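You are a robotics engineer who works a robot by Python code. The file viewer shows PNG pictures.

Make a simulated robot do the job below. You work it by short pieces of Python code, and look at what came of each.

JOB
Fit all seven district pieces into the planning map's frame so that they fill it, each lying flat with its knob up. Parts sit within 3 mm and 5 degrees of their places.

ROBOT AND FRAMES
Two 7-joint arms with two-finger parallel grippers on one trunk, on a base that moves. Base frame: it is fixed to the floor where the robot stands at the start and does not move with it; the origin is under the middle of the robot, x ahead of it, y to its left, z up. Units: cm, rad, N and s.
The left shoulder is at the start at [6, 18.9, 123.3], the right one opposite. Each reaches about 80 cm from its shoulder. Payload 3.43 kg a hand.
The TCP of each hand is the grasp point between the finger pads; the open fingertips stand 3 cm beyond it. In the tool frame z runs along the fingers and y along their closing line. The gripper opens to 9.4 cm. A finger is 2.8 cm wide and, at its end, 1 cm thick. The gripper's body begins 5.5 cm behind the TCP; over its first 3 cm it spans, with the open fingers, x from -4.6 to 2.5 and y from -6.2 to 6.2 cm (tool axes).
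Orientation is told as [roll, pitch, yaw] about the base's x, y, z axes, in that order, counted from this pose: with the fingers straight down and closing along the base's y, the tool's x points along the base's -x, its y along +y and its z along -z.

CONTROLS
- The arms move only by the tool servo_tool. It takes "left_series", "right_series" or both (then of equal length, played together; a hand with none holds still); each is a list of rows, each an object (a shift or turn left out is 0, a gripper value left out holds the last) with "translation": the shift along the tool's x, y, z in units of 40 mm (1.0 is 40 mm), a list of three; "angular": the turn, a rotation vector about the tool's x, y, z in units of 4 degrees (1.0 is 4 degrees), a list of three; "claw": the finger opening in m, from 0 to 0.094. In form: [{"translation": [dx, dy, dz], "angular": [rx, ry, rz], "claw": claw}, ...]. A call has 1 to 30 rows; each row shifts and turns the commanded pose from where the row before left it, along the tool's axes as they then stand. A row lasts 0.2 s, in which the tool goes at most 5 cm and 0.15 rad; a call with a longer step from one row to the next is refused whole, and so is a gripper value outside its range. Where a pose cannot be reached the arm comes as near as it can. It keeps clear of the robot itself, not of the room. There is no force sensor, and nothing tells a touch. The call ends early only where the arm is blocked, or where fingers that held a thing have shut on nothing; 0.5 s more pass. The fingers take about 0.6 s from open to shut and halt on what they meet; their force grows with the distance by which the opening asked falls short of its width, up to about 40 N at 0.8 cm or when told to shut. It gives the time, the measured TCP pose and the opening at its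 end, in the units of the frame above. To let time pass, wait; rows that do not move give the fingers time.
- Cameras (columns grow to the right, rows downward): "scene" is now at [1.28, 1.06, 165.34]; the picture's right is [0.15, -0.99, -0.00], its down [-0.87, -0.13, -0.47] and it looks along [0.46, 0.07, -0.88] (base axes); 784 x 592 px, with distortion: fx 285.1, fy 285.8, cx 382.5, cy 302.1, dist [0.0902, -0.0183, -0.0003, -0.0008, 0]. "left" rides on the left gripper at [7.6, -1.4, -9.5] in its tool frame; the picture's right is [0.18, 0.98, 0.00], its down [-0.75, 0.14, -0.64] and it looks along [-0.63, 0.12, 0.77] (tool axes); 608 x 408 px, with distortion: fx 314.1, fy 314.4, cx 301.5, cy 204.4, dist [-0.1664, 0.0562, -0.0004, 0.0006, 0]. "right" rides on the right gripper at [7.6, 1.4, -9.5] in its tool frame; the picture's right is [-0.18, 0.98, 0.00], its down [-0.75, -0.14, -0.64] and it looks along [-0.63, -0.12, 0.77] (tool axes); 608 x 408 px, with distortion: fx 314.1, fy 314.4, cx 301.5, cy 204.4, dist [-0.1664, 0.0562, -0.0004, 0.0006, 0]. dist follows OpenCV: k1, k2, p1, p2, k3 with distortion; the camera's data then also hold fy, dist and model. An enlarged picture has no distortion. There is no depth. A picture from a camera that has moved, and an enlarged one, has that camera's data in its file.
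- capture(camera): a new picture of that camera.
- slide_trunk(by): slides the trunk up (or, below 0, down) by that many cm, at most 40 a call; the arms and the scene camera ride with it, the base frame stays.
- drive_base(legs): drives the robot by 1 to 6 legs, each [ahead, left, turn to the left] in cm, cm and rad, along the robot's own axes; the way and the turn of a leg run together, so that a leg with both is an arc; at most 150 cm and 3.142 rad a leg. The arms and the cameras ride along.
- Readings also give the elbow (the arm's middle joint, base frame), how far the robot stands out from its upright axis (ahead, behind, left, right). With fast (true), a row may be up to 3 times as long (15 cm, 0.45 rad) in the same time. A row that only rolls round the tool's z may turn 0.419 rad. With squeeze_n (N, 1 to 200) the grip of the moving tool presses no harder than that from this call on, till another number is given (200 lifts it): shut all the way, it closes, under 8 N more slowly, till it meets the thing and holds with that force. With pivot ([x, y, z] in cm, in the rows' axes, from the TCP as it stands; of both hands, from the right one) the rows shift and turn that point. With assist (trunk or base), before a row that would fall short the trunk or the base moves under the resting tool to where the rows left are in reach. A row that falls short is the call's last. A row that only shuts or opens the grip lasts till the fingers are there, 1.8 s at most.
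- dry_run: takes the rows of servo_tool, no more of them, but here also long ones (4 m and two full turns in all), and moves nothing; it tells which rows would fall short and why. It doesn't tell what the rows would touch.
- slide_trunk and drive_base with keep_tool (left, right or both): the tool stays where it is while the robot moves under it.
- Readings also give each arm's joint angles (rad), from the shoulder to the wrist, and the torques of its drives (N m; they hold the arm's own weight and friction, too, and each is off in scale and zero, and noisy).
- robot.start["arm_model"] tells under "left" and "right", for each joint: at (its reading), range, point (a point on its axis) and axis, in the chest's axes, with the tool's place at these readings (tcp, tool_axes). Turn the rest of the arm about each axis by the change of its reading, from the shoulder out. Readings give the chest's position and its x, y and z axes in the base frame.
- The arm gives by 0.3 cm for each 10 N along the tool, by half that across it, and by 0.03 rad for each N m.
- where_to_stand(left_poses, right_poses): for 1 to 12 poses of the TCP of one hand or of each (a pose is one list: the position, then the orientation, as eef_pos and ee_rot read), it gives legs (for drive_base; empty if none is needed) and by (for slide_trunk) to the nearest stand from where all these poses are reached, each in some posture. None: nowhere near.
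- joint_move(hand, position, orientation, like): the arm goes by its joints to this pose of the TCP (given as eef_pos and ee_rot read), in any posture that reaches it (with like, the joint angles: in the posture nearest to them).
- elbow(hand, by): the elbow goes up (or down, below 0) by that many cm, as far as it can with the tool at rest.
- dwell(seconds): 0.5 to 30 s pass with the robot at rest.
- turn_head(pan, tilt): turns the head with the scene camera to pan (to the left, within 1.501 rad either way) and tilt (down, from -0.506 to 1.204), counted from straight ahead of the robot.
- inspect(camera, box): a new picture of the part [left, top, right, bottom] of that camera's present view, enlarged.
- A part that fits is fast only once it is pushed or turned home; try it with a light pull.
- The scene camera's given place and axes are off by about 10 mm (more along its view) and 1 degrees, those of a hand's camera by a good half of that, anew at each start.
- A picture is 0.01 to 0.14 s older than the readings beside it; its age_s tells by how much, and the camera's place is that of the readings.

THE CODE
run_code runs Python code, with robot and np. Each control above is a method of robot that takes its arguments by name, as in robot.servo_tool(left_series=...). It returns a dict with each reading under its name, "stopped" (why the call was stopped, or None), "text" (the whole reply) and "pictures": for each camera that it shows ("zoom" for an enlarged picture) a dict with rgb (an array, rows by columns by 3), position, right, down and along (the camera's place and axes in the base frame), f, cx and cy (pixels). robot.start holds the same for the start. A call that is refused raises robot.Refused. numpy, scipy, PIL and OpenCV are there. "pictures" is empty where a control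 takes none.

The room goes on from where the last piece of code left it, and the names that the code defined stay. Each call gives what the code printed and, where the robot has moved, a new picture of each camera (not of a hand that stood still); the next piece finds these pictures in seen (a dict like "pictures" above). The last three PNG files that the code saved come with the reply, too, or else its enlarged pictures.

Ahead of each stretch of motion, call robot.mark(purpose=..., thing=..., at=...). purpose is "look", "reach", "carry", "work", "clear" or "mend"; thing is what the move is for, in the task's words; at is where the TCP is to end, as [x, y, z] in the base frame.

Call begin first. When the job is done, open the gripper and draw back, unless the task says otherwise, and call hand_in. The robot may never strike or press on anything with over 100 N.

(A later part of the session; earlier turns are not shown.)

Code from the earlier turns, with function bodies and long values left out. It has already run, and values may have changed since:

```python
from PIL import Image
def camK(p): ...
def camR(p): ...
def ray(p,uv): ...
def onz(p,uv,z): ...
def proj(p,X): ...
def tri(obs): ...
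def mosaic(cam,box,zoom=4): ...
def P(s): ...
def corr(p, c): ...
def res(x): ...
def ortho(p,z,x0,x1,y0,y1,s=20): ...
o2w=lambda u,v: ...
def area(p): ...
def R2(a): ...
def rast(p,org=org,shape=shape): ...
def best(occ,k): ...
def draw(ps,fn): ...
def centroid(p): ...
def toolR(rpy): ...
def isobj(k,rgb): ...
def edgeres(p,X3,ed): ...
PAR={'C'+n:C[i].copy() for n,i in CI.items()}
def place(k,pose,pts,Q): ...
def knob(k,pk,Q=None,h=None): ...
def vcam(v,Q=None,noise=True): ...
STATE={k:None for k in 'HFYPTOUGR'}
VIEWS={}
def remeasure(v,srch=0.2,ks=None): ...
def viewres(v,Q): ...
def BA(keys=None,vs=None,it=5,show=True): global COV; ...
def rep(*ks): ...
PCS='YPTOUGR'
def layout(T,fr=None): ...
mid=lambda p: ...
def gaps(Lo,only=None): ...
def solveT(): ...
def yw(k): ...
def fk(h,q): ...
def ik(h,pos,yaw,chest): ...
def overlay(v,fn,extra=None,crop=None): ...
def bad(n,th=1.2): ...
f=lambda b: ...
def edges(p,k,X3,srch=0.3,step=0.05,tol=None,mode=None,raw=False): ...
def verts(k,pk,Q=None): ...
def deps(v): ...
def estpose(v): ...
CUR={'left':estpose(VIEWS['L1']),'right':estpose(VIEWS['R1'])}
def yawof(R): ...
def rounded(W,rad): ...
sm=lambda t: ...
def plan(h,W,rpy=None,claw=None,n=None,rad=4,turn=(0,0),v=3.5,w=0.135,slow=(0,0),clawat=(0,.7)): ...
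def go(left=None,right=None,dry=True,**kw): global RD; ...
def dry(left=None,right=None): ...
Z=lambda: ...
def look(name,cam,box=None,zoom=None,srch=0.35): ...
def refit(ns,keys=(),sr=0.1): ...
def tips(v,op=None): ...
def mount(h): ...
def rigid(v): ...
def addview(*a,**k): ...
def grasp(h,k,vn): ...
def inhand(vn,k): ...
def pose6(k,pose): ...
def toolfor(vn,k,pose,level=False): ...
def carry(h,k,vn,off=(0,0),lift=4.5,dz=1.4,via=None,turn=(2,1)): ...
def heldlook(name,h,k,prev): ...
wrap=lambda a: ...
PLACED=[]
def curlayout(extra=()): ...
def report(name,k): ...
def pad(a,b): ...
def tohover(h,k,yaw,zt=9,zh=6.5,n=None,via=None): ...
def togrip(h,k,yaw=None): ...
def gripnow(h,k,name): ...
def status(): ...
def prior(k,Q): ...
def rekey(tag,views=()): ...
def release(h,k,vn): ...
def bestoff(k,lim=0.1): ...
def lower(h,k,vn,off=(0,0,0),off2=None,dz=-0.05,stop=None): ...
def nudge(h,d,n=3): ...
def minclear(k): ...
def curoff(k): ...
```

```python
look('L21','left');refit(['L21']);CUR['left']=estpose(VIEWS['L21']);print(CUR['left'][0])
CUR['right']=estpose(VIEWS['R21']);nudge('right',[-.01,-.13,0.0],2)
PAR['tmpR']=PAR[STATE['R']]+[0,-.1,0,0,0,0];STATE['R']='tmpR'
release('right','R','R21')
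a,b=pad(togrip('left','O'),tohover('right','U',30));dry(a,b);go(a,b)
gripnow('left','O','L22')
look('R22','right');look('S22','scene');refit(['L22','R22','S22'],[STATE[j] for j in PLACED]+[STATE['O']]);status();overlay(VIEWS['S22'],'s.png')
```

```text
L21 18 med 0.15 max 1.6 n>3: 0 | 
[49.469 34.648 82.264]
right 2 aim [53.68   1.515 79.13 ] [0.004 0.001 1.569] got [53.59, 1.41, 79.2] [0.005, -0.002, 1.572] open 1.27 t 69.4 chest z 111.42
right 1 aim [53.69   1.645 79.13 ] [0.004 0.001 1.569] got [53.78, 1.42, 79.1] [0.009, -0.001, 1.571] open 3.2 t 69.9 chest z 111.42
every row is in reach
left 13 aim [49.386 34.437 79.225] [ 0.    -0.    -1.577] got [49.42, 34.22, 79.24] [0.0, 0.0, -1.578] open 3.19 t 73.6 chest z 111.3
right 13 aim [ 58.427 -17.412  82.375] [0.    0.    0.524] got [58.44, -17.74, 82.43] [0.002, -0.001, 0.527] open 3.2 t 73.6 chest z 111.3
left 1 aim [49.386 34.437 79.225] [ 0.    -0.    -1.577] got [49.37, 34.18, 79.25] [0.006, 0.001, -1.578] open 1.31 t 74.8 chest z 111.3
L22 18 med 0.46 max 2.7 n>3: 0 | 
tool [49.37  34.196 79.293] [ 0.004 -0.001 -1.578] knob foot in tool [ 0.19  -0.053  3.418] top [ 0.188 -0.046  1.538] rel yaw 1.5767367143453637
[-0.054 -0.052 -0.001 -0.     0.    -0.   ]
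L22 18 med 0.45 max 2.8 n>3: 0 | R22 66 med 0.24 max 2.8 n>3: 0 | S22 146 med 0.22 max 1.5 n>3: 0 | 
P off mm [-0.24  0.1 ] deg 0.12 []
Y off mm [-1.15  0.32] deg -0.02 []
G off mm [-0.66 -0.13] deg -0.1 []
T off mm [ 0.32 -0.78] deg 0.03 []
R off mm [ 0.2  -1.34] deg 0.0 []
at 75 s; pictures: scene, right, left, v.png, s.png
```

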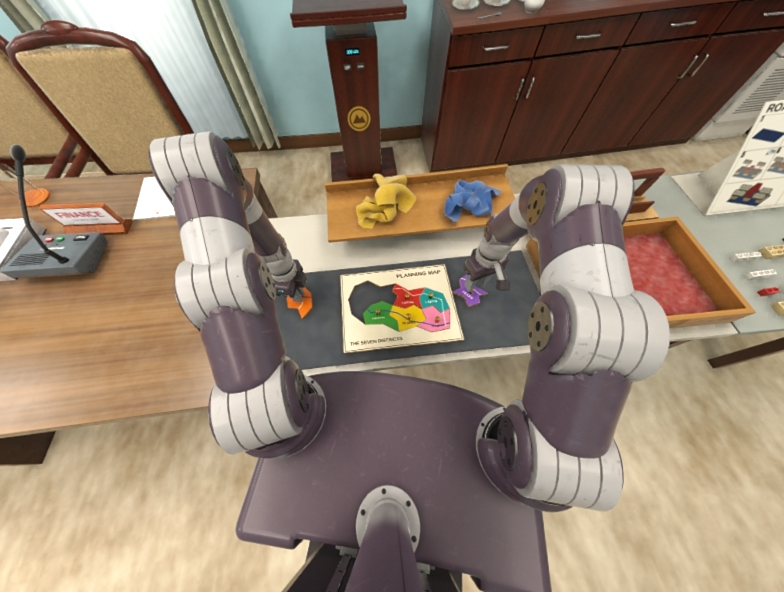

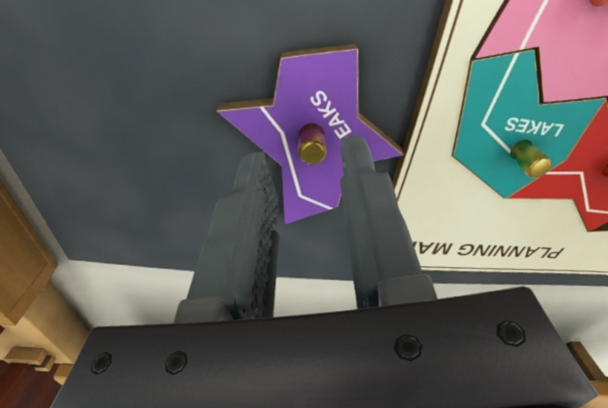

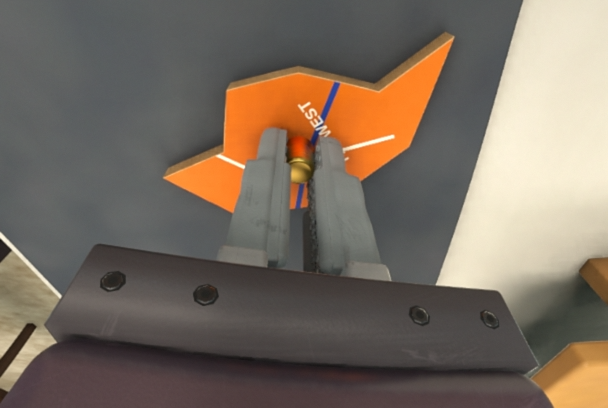

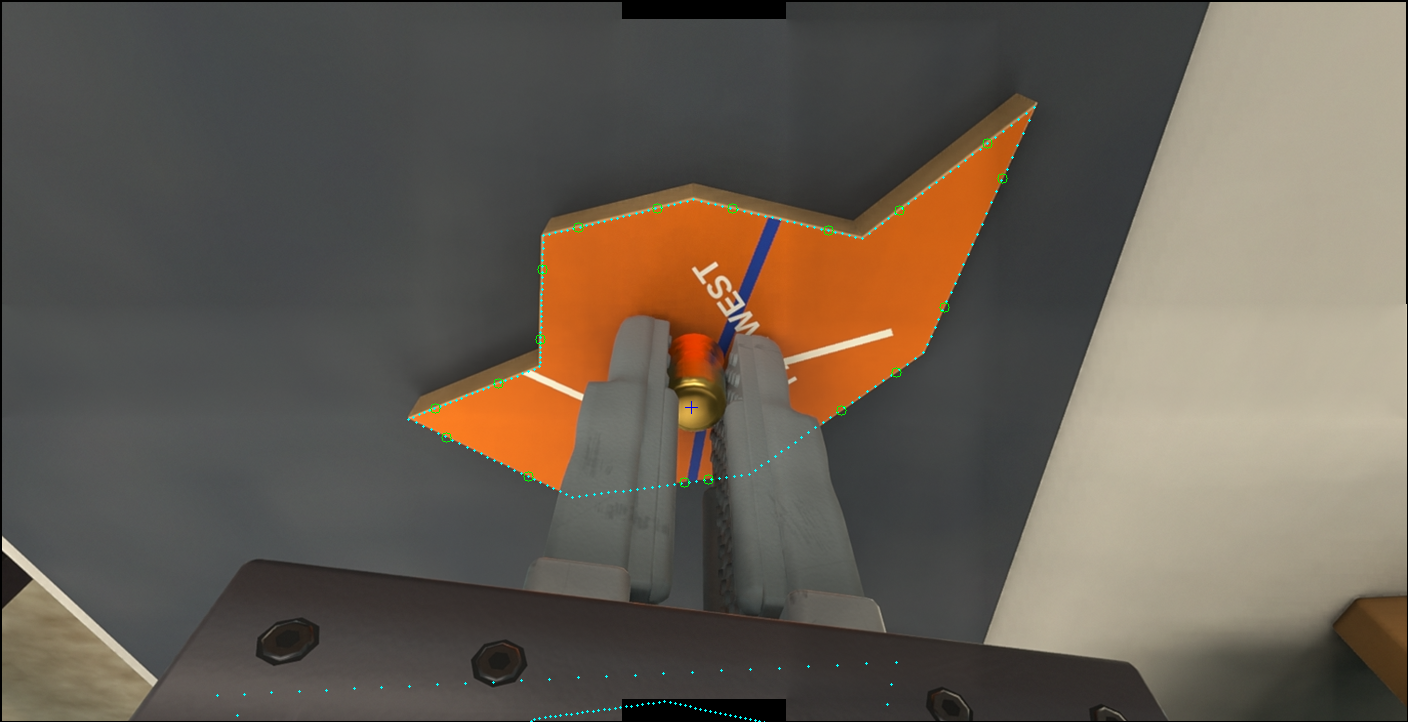

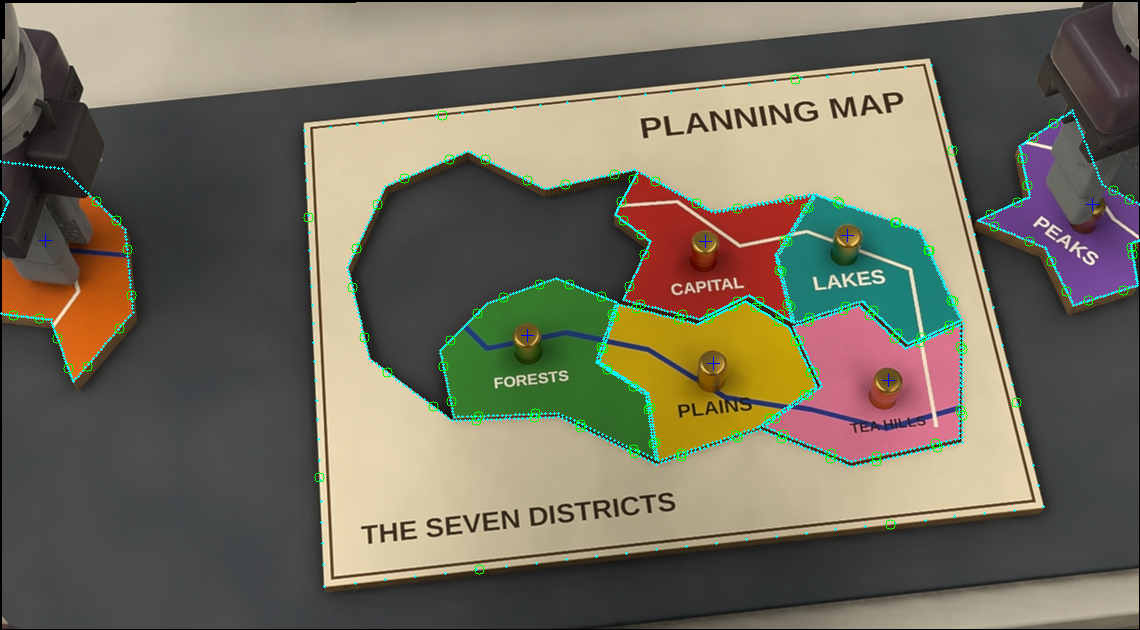

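```python
BA(it=2,show=False);solveT();bo=bestoff('O');inhand('L22','O');status()
rows=carry('left','O','L22',off=bo[:2],lift=4.4,dz=1.35,turn=(2.0,1.2));dry(left=rows);go(left=rows)
heldlook('L23','left','O','L22');overlay(VIEWS['L23'],'v.png')
```

```text
gap frame, pieces [0.175 0.165] rms 0.014057306137930936
best offset [ 0.753 -0.    -0.   ]
tool [49.375 34.192 79.292] [ 0.005 -0.001 -1.578] knob foot in tool [ 0.191 -0.054  3.407] top [ 0.189 -0.045  1.527] rel yaw 1.5766415396381435
P off mm [-0.32  0.01] deg 0.1 []
Y off mm [-1.13  0.28] deg -0.04 []
G off mm [-0.65 -0.12] deg -0.11 []
T off mm [ 0.31 -0.87] deg 0.04 []
R off mm [ 0.32 -1.35] deg -0.04 []
every row is in reach
left 24 aim [51.29  15.717 80.642] [0.    0.    1.031] got [51.37, 15.68, 80.6] [0.008, 0.003, 1.032] open 1.3 t 79.9 chest z 111.28
L23 36 med 0.32 max 1.0 n>3: 0 | 
tool [51.416 15.722 80.646] [0.009 0.002 1.032] knob foot in tool [ 0.177 -0.059  3.43 ] top [ 0.169 -0.047  1.55 ] rel yaw 1.5783925757057382
off target mm [1.096 0.248] deg 0.17 dz,tilt [ 1.332 -0.004  0.005] sd [0.01  0.01  0.002 0.016 0.004 0.003]
clear mm: H5-O3 1.6 1.8; H6-O2 1.3 1.4; H7-O1 0.2 0.7; H8-O0 -0.1 0.1; G0-O5 2.1 2.3; G8-O4 0.4 0.5
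at 80 s; pictures: scene, left, v.png
```

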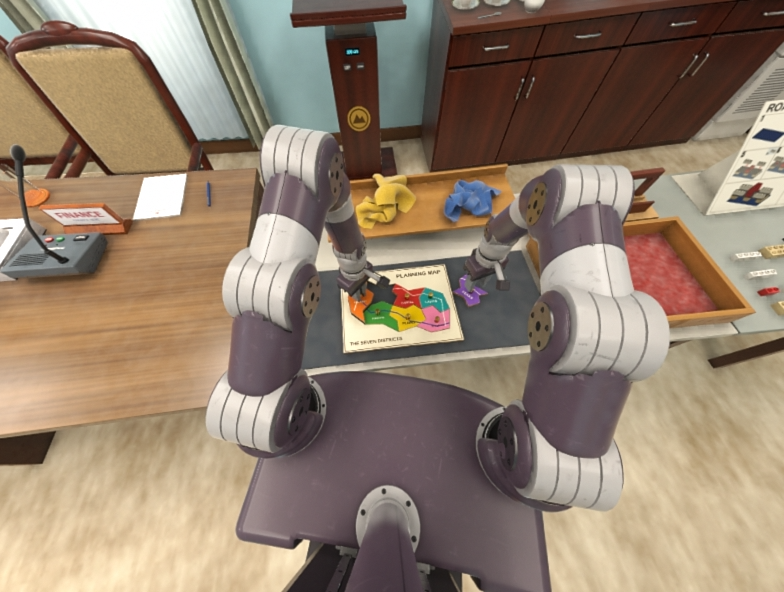

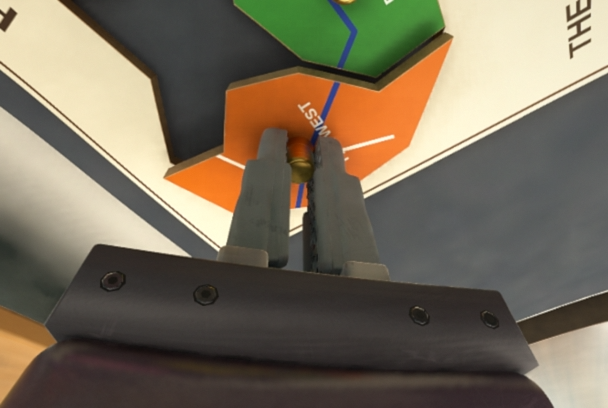

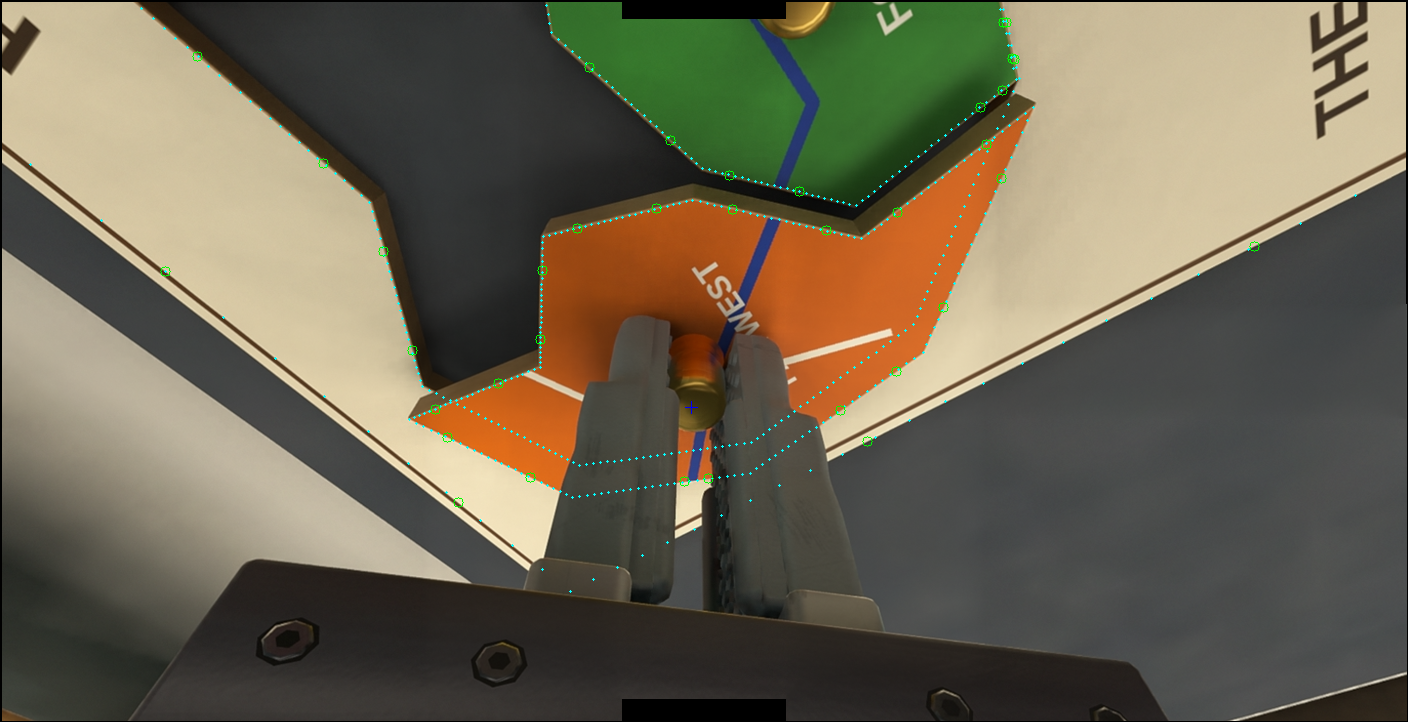

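```python
lower('left','O','L23',off=(.025,.005,0),stop=1.1)
heldlook('L24','left','O','L23');last='L24'
if minclear('O')>0.5:
    c=curoff('O');lower('left','O','L24',off=c,off2=c+[0,.04,0],dz=-0.03)
    heldlook('L25','left','O','L24');last='L25'
overlay(VIEWS[last],'v.png')
```

```text
left 2 aim [51.333 15.702 80.414] [0.009 0.002 1.029] got [51.37, 15.65, 80.31] [0.008, 0.003, 1.032] open 1.3 t 80.8 chest z 111.28
L24 34 med 0.33 max 1.1 n>3: 0 | 
tool [51.371 15.676 80.262] [0.009 0.002 1.031] knob foot in tool [ 0.177 -0.059  3.43 ] top [ 0.168 -0.049  1.55 ] rel yaw 1.5786346597295207
off target mm [ 0.631 -0.204] deg 0.11 dz,tilt [ 0.949 -0.003  0.006] sd [0.009 0.011 0.002 0.016 0.004 0.003]
clear mm: H5-O3 1.4 1.6; H6-O2 1.6 1.6; H7-O1 0.8 1.2; H8-O0 0.6 0.7; G0-O5 1.5 1.6; G8-O4 0.2 0.3
at 81 s; pictures: scene, v.png
```

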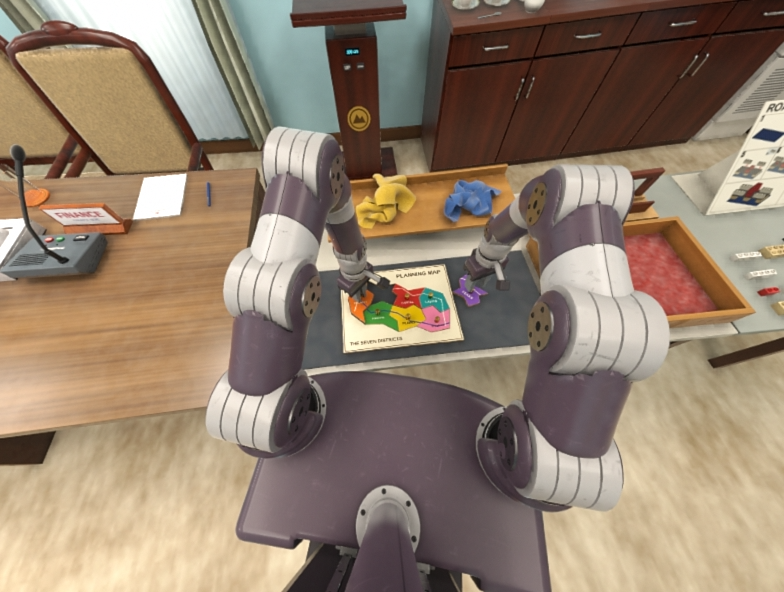

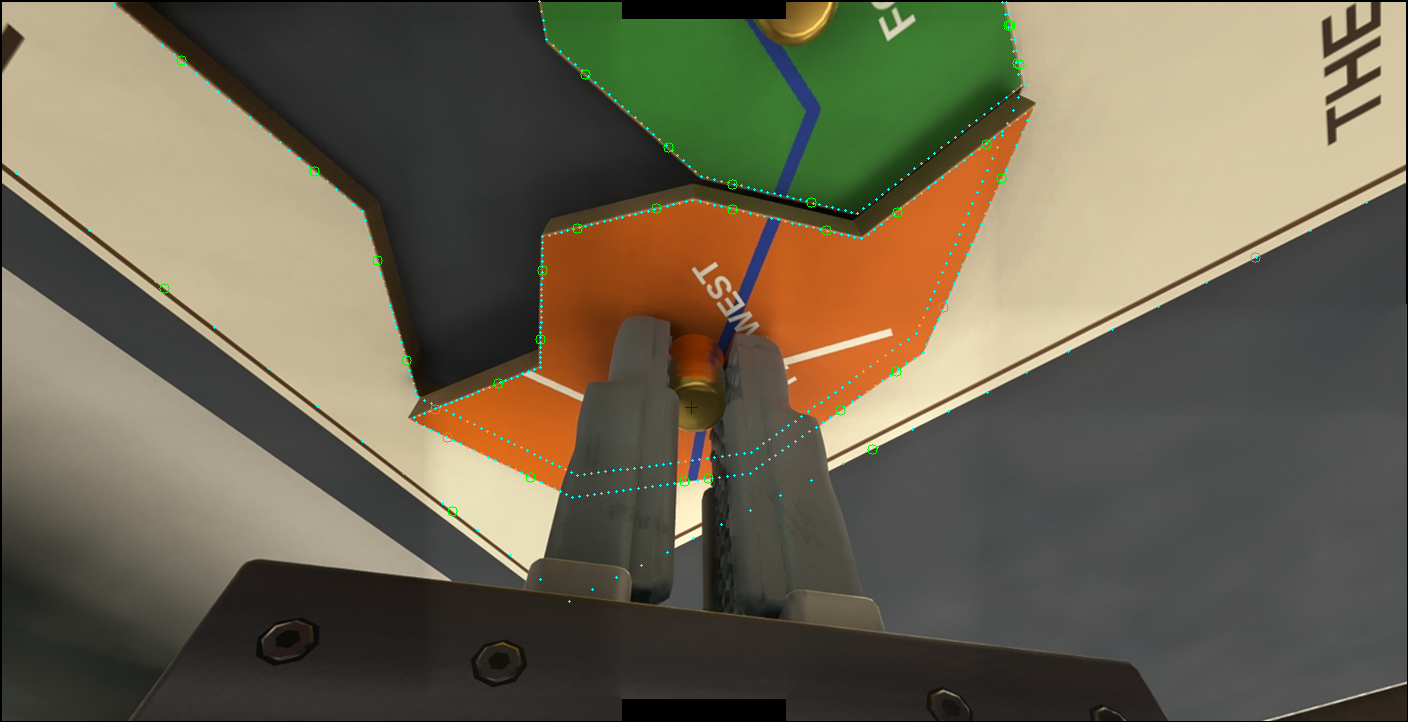

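```python
c=curoff('O');lower('left','O','L24',off=c+[-.04,.015,0],off2=c+[-.06,.07,0],dz=-0.03)
rekey('25');heldlook('L25','left','O','L24');refit(['L25'],[STATE['G'],STATE['O']]);report('L25','O');status();overlay(VIEWS['L25'],'v.png')
```

```text
left 6 aim [51.311 15.746 79.284] [0.009 0.002 1.031] got [51.19, 15.64, 79.46] [0.008, 0.003, 1.032] open 1.3 t 82.2 chest z 111.28
L25 36 med 0.39 max 1.1 n>3: 0 | 
tool [51.277 15.775 79.426] [0.009 0.001 1.031] knob foot in tool [ 0.178 -0.06   3.428] top [ 0.17  -0.048  1.548] rel yaw 1.5783500757826037
off target mm [-0.298  0.775] deg 0.11 dz,tilt [ 0.114 -0.003  0.005] sd [0.009 0.01  0.002 0.015 0.004 0.003]
clear mm: H5-O3 0.1 0.3; H6-O2 0.3 0.3; H7-O1 0.0 0.4; H8-O0 0.8 0.9; G0-O5 1.8 2.0; G8-O4 1.4 1.6
L25 36 med 0.28 max 0.7 n>3: 0 | 
tool [51.276 15.775 79.43 ] [0.009 0.001 1.031] knob foot in tool [ 0.178 -0.06   3.428] top [ 0.17  -0.048  1.548] rel yaw 1.5783593662609061
off target mm [-0.316  0.772] deg 0.13 dz,tilt [ 0.118 -0.003  0.005] sd [0.009 0.014 0.002 0.016 0.004 0.003]
clear mm: H5-O3 0.1 0.3; H6-O2 0.3 0.3; H7-O1 0.0 0.5; H8-O0 0.8 0.9; G0-O5 1.9 1.9; G8-O4 1.4 1.5
P off mm [-0.32  0.01] deg 0.1 []
Y off mm [-1.13  0.28] deg -0.04 []
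G off mm [-0.64 -0.07] deg 0.1 []
T off mm [ 0.31 -0.87] deg 0.04 []
R off mm [ 0.32 -1.35] deg -0.04 []
at 82 s; pictures: scene, left, v.png
```

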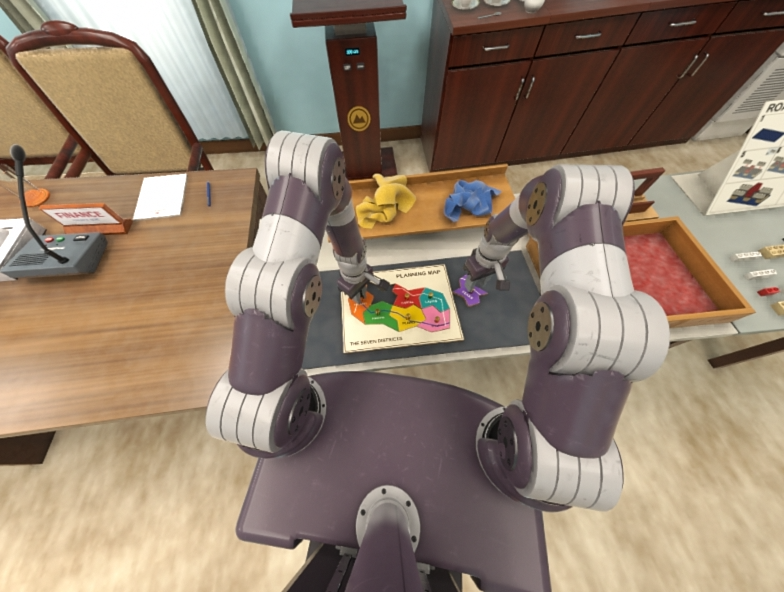

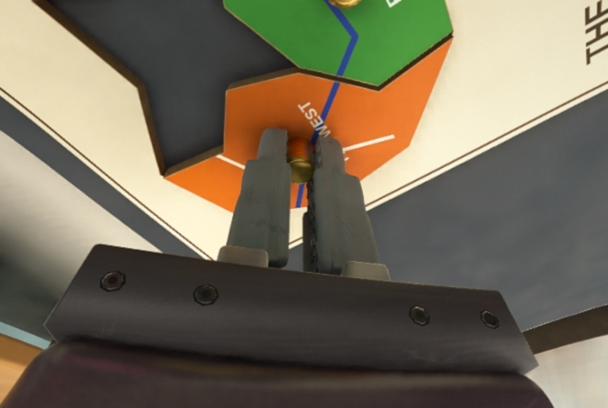

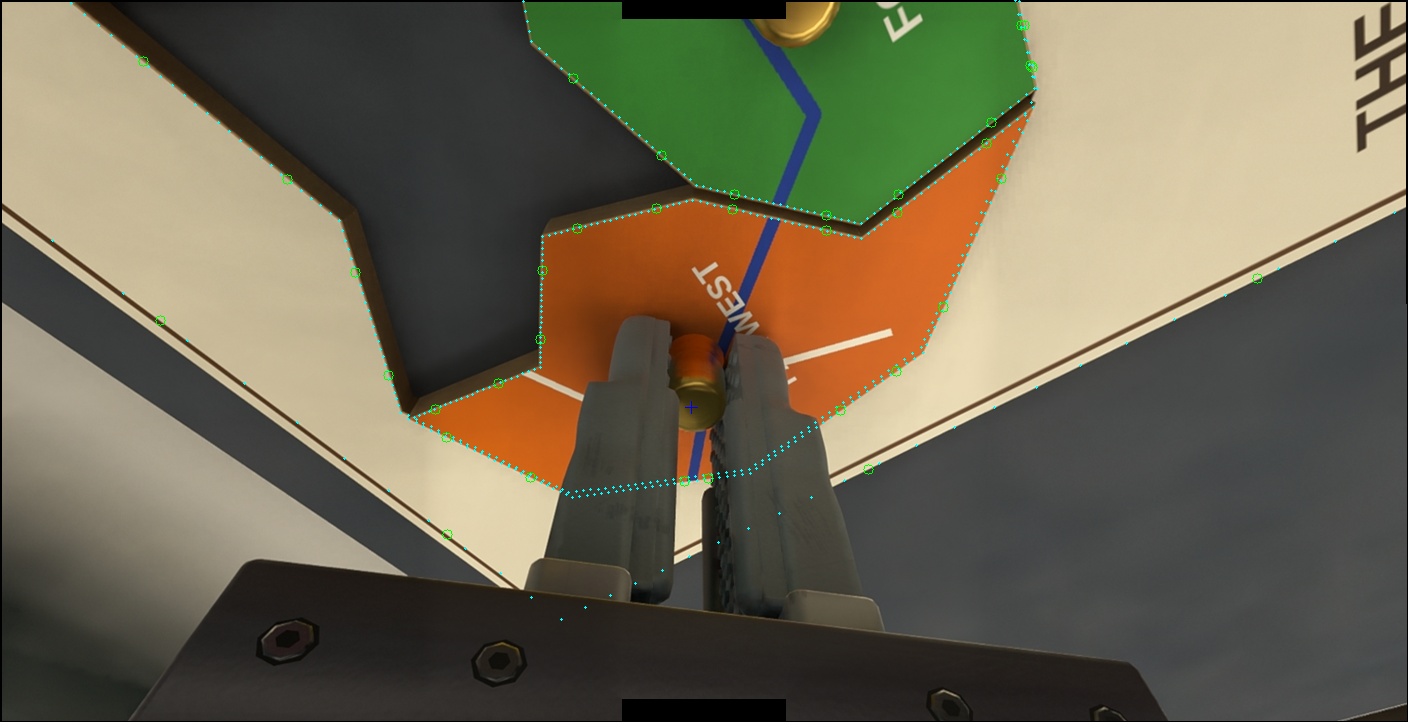

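```python
look('R25','right');refit(['R25']);CUR['right']=estpose(VIEWS['R25']);print(CUR['right'][0])
CUR['left']=estpose(VIEWS['L25']);nudge('left',[0,0,-.12],1)
release('left','O','L25')
p=CUR['left'][0]
a=plan('left',[[p[0],p[1],Z()+11],[42,35,96]],[0,0,0.6],claw=9.4,turn=(4,0),slow=(2.5,0),rad=4,clawat=(.55,1))
a,b=pad(a,togrip('right','U'));dry(a,b);go(a,b)
gripnow('right','U','R26')
look('S26','scene');refit(['R26','S26'],[STATE[j] for j in PLACED]+[STATE['U']]);status();overlay(VIEWS['S26'],'s.png');bo=bestoff('U')
```

```text
R25 66 med 0.26 max 2.3 n>3: 0 | 
[ 58.549 -17.739  82.284]
left 1 aim [51.276 15.775 79.31 ] [0.009 0.001 1.031] got [51.27, 15.73, 79.35] [0.007, 0.003, 1.029] open 1.3 t 82.8 chest z 111.29
left 1 aim [51.276 15.775 79.43 ] [0.009 0.001 1.031] got [51.28, 15.85, 79.3] [0.007, 0.003, 1.029] open 3.21 t 83.3 chest z 111.28
every row is in reach
left 13 aim [42. 35. 96.] [0.  0.  0.6] got [42.0, 35.13, 95.62] [-0.004, -0.007, 0.603] open 9.39 t 86.4 chest z 111.26
right 13 aim [ 58.422 -17.408  79.235] [-0.    -0.     0.526] got [58.42, -17.48, 79.27] [-0.004, 0.0, 0.529] open 3.2 t 86.4 chest z 111.26
right 1 aim [ 58.422 -17.408  79.235] [-0.    -0.     0.526] got [58.35, -17.41, 79.42] [-0.008, -0.002, 0.527] open 1.3 t 87.9 chest z 111.26
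R26 52 med 0.59 max 5.0 n>3: 2 | 
tool [ 58.422 -17.381  79.311] [-0.005  0.003  0.526] knob foot in tool [0.004 0.05  3.425] top [0.011 0.041 1.545] rel yaw -0.5207441247900447
[-0.029  0.047  0.005  0.001 -0.    -0.001]
R26 52 med 0.50 max 5.6 n>3: 2 | S26 146 med 0.27 max 1.3 n>3: 0 | 
P off mm [-0.29  0.05] deg 0.12 []
Y off mm [-1.14  0.3 ] deg -0.04 []
G off mm [-0.64 -0.12] deg -0.09 []
T off mm [ 0.31 -0.85] deg 0.06 []
R off mm [ 0.18 -1.34] deg 0.01 []
O off mm [-0.55  0.47] deg 0.04 []
best offset [ 1.159 -0.4   -0.   ]
at 88 s; pictures: scene, right, left, v.png, s.png
```

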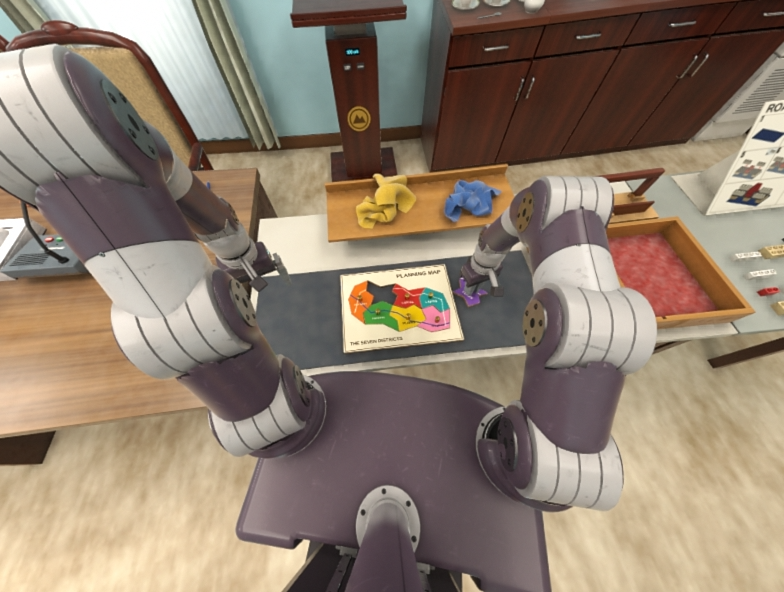

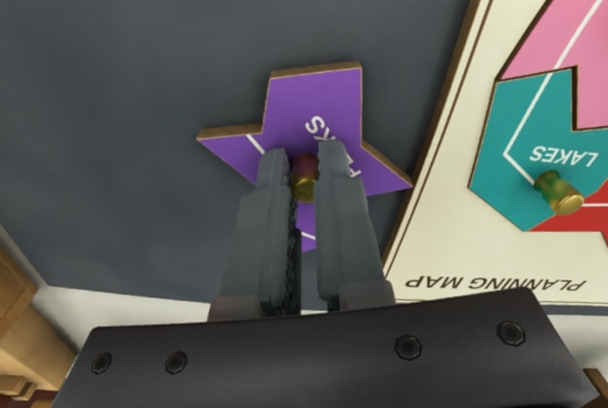

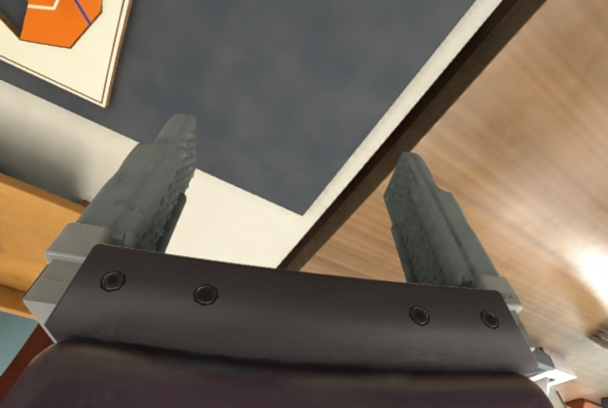

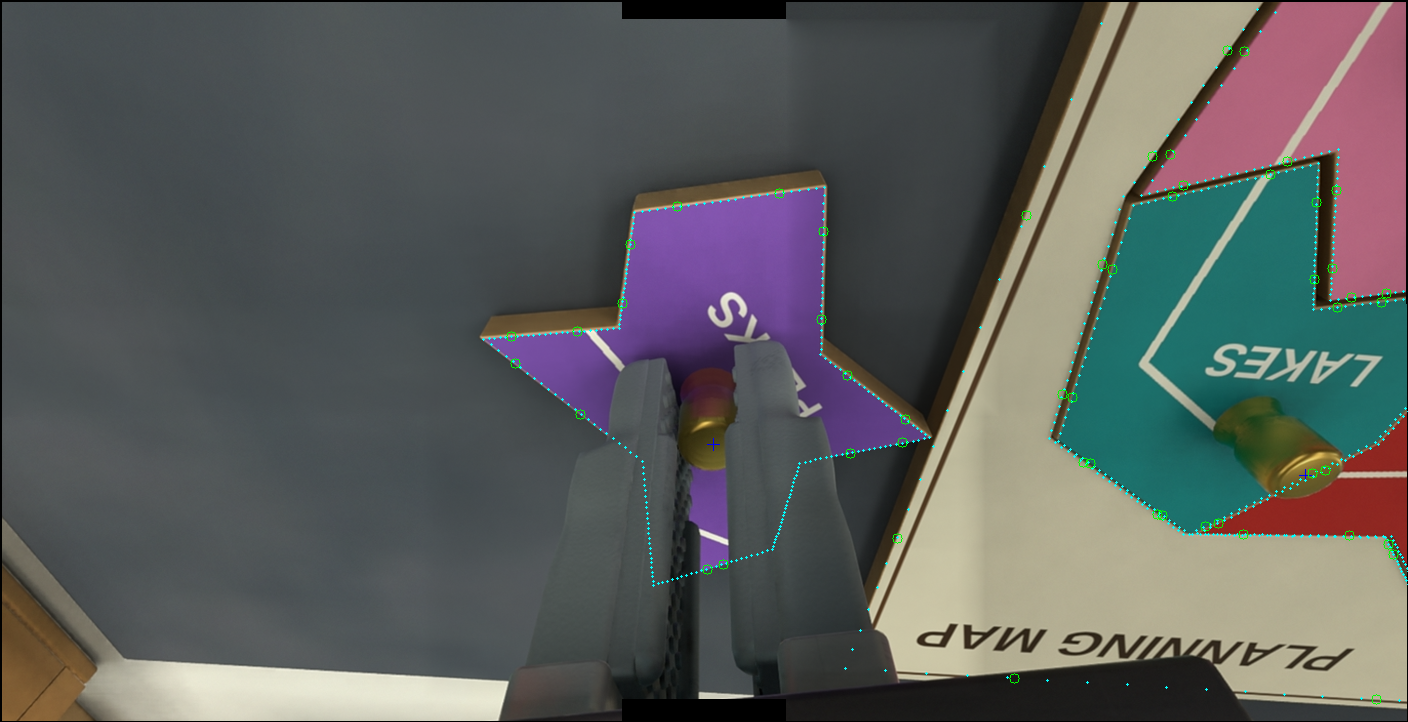

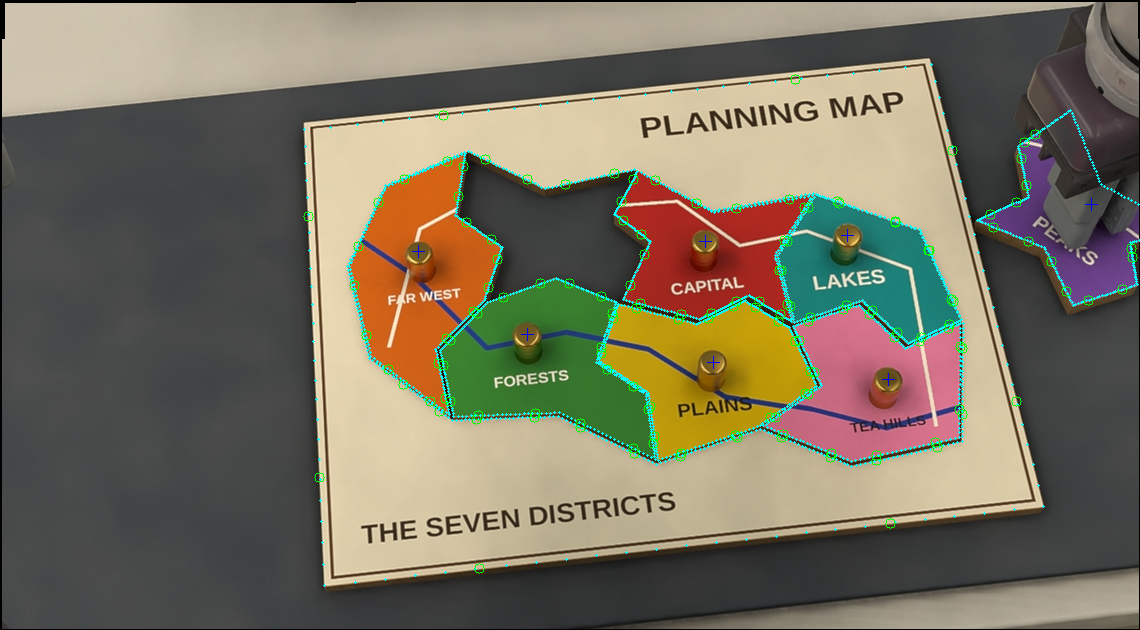

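```python
sav=({k:v.copy() for k,v in PAR.items()},{n:dict(v['state']) for n,v in VIEWS.items()})
for ns in(['S12'],['S15'],['R22','R25','S22']):
    PAR['fr']=np.array([50.,4,0])
    for n in ns: VIEWS[n]['state']['H']=VIEWS[n]['state']['F']='fr'
    ks={VIEWS[n]['n'] for n in ns}|{pk for n in ns for pk in VIEWS[n]['state'].values() if pk and pk[0]=='f'}
    BA(sorted(ks),ns);print(PAR['fr']-[50,4,0],COV['fr'])
PAR.update(sav[0])
for n in VIEWS: VIEWS[n]['state']=sav[1][n]
rows=carry('right','U','R26',off=bo[:2],lift=4.6,dz=1.4,turn=(2.2,1.2));dry(right=rows);go(right=rows)
heldlook('R27','right','U','R26');overlay(VIEWS['R27'],'v.png')
```

```text
S12 116 med 0.17 max 1.3 n>3: 0 | 
[ 0.004 -0.01  -0.   ] [0.011 0.01  0.001]
S15 134 med 0.21 max 1.4 n>3: 0 | 
[-0.003 -0.004  0.   ] [0.01  0.01  0.001]
R22 66 med 0.24 max 2.2 n>3: 0 | S22 146 med 0.21 max 1.5 n>3: 0 | R25 66 med 0.27 max 1.7 n>3: 0 | 
[ 0.003 -0.008 -0.   ] [0.008 0.006 0.001]
every row is in reach
right 14 aim [54.387  8.87  80.71 ] [0.    0.    1.376] got [54.37, 8.84, 80.74] [-0.004, -0.003, 1.38] open 1.3 t 91.1 chest z 111.23
R27 68 med 0.49 max 8.6 n>3: 2 | 
tool [54.369  8.917 80.754] [-0.003 -0.005  1.377] knob foot in tool [0.005 0.048 3.434] top [0.014 0.041 1.554] rel yaw -0.521934720686245
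off target mm [-0.428  0.622] deg -0.02 dz,tilt [ 1.434  0.01  -0.001] sd [0.009 0.012 0.004 0.029 0.009 0.007]
clear mm: H9-U6 1.6 1.4; H10-U7 1.5 1.4; O6-U3 0.9 0.9; O7-U4 1.0 0.9; O8-U5 0.9 0.8; G1-U2 1.7 1.7; G2-U1 1.1 1.0; R7-U8 2.7 2.7; R8-U9 2.6 2.6; R9-U0 2.7 2.7
at 91 s; pictures: scene, right, v.png
```

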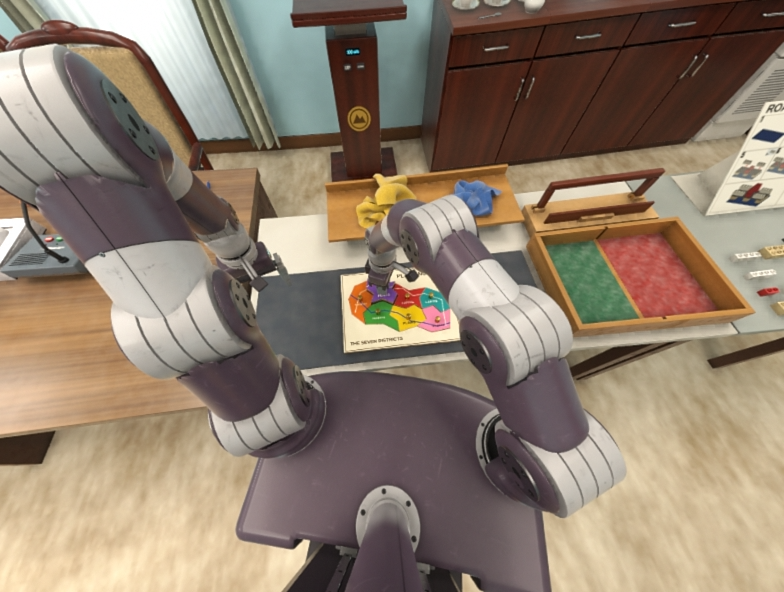

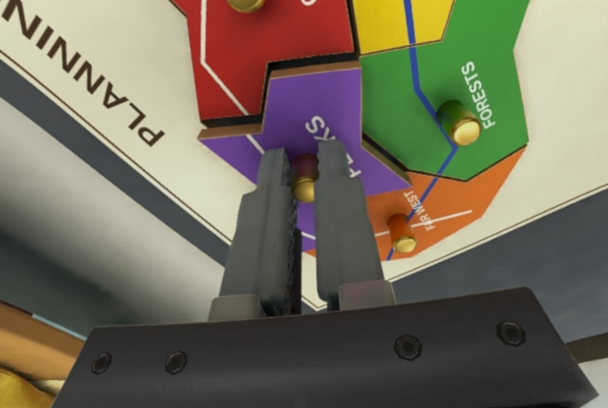

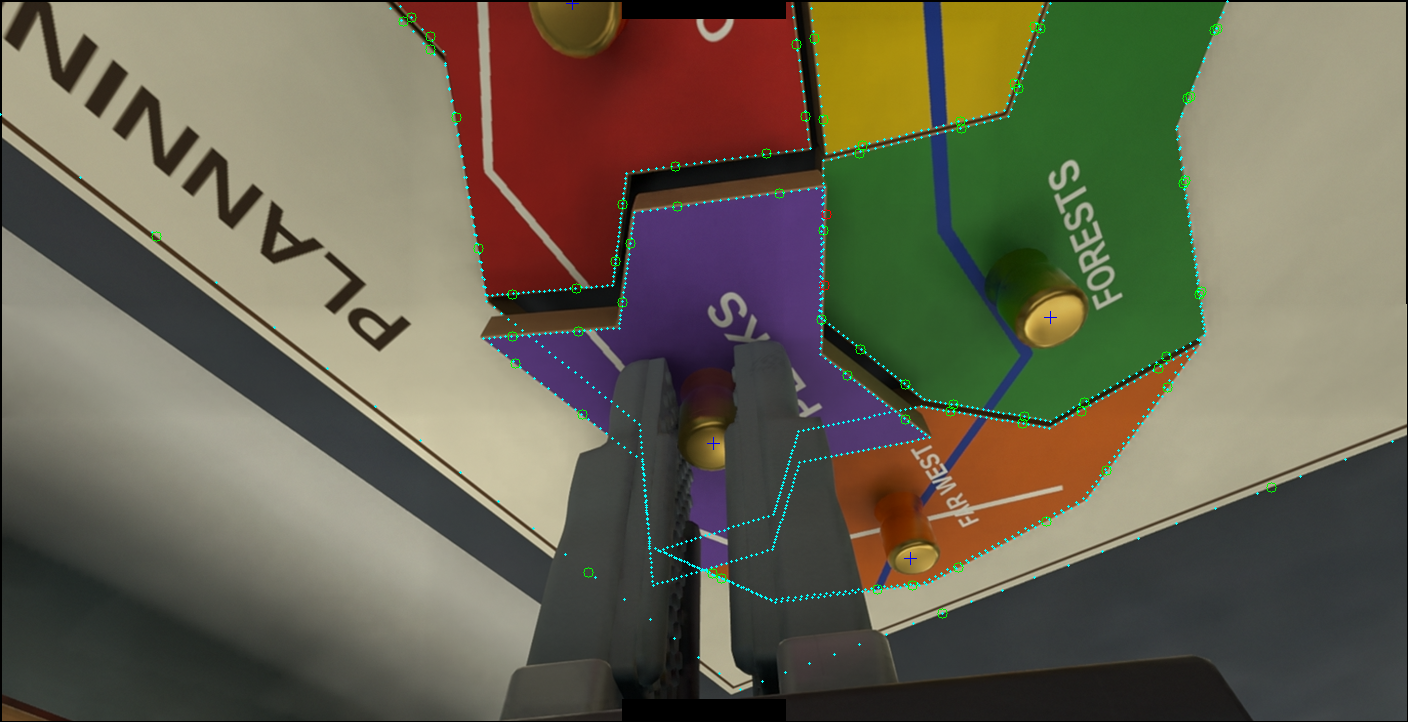

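```python
c=curoff('U');lower('right','U','R27',off=c+[.015,-.025,0],stop=1.15)
heldlook('R28','right','U','R27');last='R28'
if minclear('U')>0.6:
    c=curoff('U');lower('right','U','R28',off=c,off2=c,dz=-0.04)
    heldlook('R29','right','U','R28');last='R29'
overlay(VIEWS[last],'v.png')
```

```text
right 2 aim [54.384  8.892 80.47 ] [-0.003 -0.005  1.377] got [54.21, 8.77, 80.56] [-0.002, -0.003, 1.378] open 1.3 t 91.9 chest z 111.23
R28 68 med 0.54 max 2.7 n>3: 0 | 
tool [54.374  8.822 80.56 ] [-0.005 -0.005  1.376] knob foot in tool [0.005 0.048 3.434] top [0.014 0.041 1.554] rel yaw -0.5217766847018037
off target mm [-0.338 -0.346] deg -0.04 dz,tilt [ 1.241  0.01  -0.002] sd [0.009 0.012 0.004 0.029 0.009 0.007]
clear mm: H9-U6 1.1 1.0; H10-U7 1.8 1.7; O6-U3 1.8 1.8; O7-U4 1.5 1.5; O8-U5 1.9 1.8; G1-U2 1.3 1.3; G2-U1 1.5 1.3; R7-U8 1.8 1.8; R8-U9 2.0 2.0; R9-U0 1.8 1.8
right 6 aim [54.374  8.822 79.28 ] [-0.005 -0.005  1.376] got [54.31, 8.77, 79.39] [-0.002, -0.001, 1.378] open 1.3 t 93.2 chest z 111.24
R29 78 med 0.52 max 4.0 n>3: 4 | 
tool [54.391  8.857 79.34 ] [-0.004 -0.004  1.376] knob foot in tool [0.005 0.049 3.428] top [0.019 0.047 1.548] rel yaw -0.5226354538577319
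off target mm [-0.207 -0.034] deg -0.1 dz,tilt [ 0.025  0.01  -0.005] sd [0.006 0.01  0.002 0.018 0.003 0.004]
clear mm: H9-U6 1.0 0.9; H10-U7 1.5 1.5; O6-U3 1.5 1.5; O7-U4 1.5 1.5; O8-U5 1.6 1.5; G1-U2 1.6 1.6; G2-U1 1.5 1.4; R7-U8 2.1 2.2; R8-U9 2.1 2.1; R9-U0 2.2 2.1
at 93 s; pictures: scene, right, v.png
```

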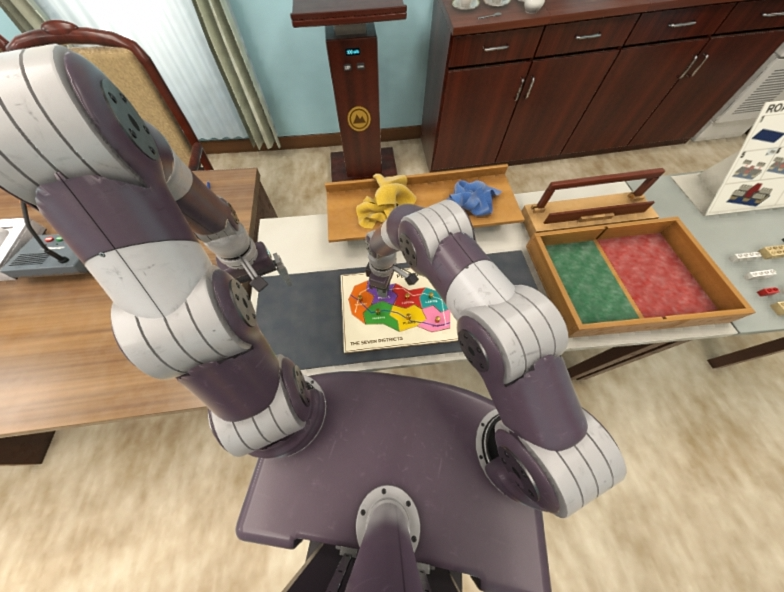

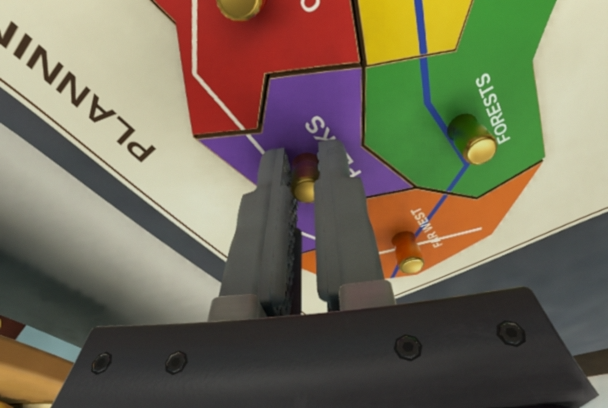

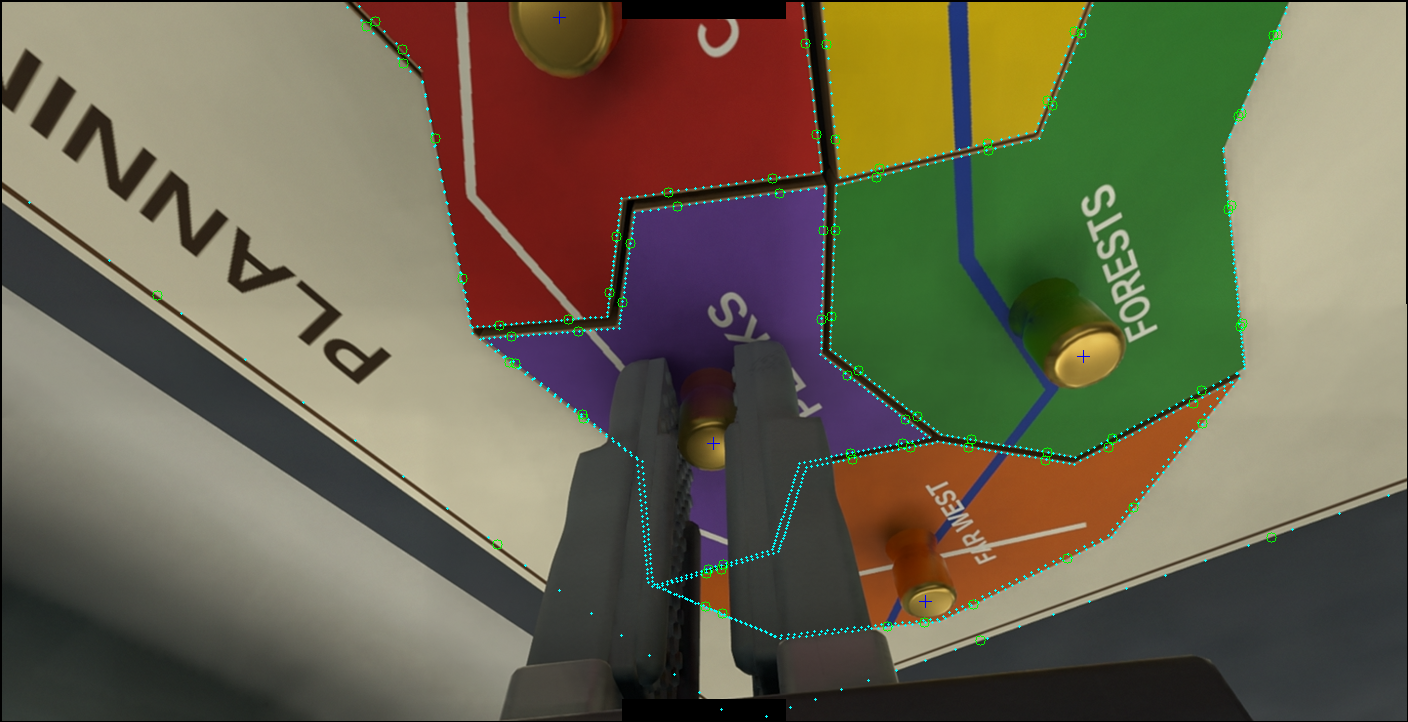

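```python
release('right','U','R29')
p=CUR['right'][0]
robot.mark(purpose='clear',thing='planning map',at=[44,-25,96])
b=plan('right',[[p[0],p[1],Z()+11],[44,-25,96]],[0,0,1.2],claw=9.4,turn=(4,0),slow=(2.5,0),rad=4,clawat=(.5,1));dry(right=b);go(right=b)
for k in PCS:
    PAR['end'+k]=np.r_[PAR[STATE[k]][:3],0,0,0];STATE[k]='end'+k
look('S30','scene');look('R30','right',[120,40,480,300],4);look('L30','left',[0,0,160,130],4)
refit(['S30','R30','L30'],['end'+k for k in PCS]);status()
Image.fromarray(VIEWS['S30']['pic']['rgb']).save('s.png');Image.fromarray(VIEWS['R30']['pic']['rgb']).resize((1100,int(1100*VIEWS['R30']['pic']['rgb'].shape[0]/VIEWS['R30']['pic']['rgb'].shape[1]))).save('v.png')
```

```text
right 1 aim [54.391  8.857 79.34 ] [-0.004 -0.004  1.376] got [54.37, 8.88, 79.25] [-0.002, 0.0, 1.377] open 3.2 t 93.8 chest z 111.23
every row is in reach
right 17 aim [ 44. -25.  96.] [0.  0.  1.2] got [44.1, -25.12, 95.93] [0.005, -0.001, 1.199] open 9.44 t 97.6 chest z 111.26
S30 152 med 0.25 max 1.4 n>3: 0 | R30 142 med 0.31 max 1.5 n>3: 0 | L30 24 med 0.64 max 3.2 n>3: 2 | 
P off mm [-0.11 -0.03] deg 0.34 [-0.012  0.005  0.   ]
Y off mm [-1.1   0.19] deg 0.04 [-0.018  0.001 -0.009]
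G off mm [-0.7  -0.27] deg -0.07 [ 0.016  0.002 -0.003]
T off mm [ 0.33 -0.88] deg 0.17 [-0.017  0.001  0.007]
R off mm [ 0.32 -1.42] deg 0.05 [-0.004  0.002  0.003]
O off mm [-0.56  0.36] deg 0.09 [-0.011 -0.005  0.003]
U off mm [-0.11 -0.41] deg -0.06 [ 0.006 -0.001  0.007]
at 98 s; pictures: scene, right, s.png, v.png
```

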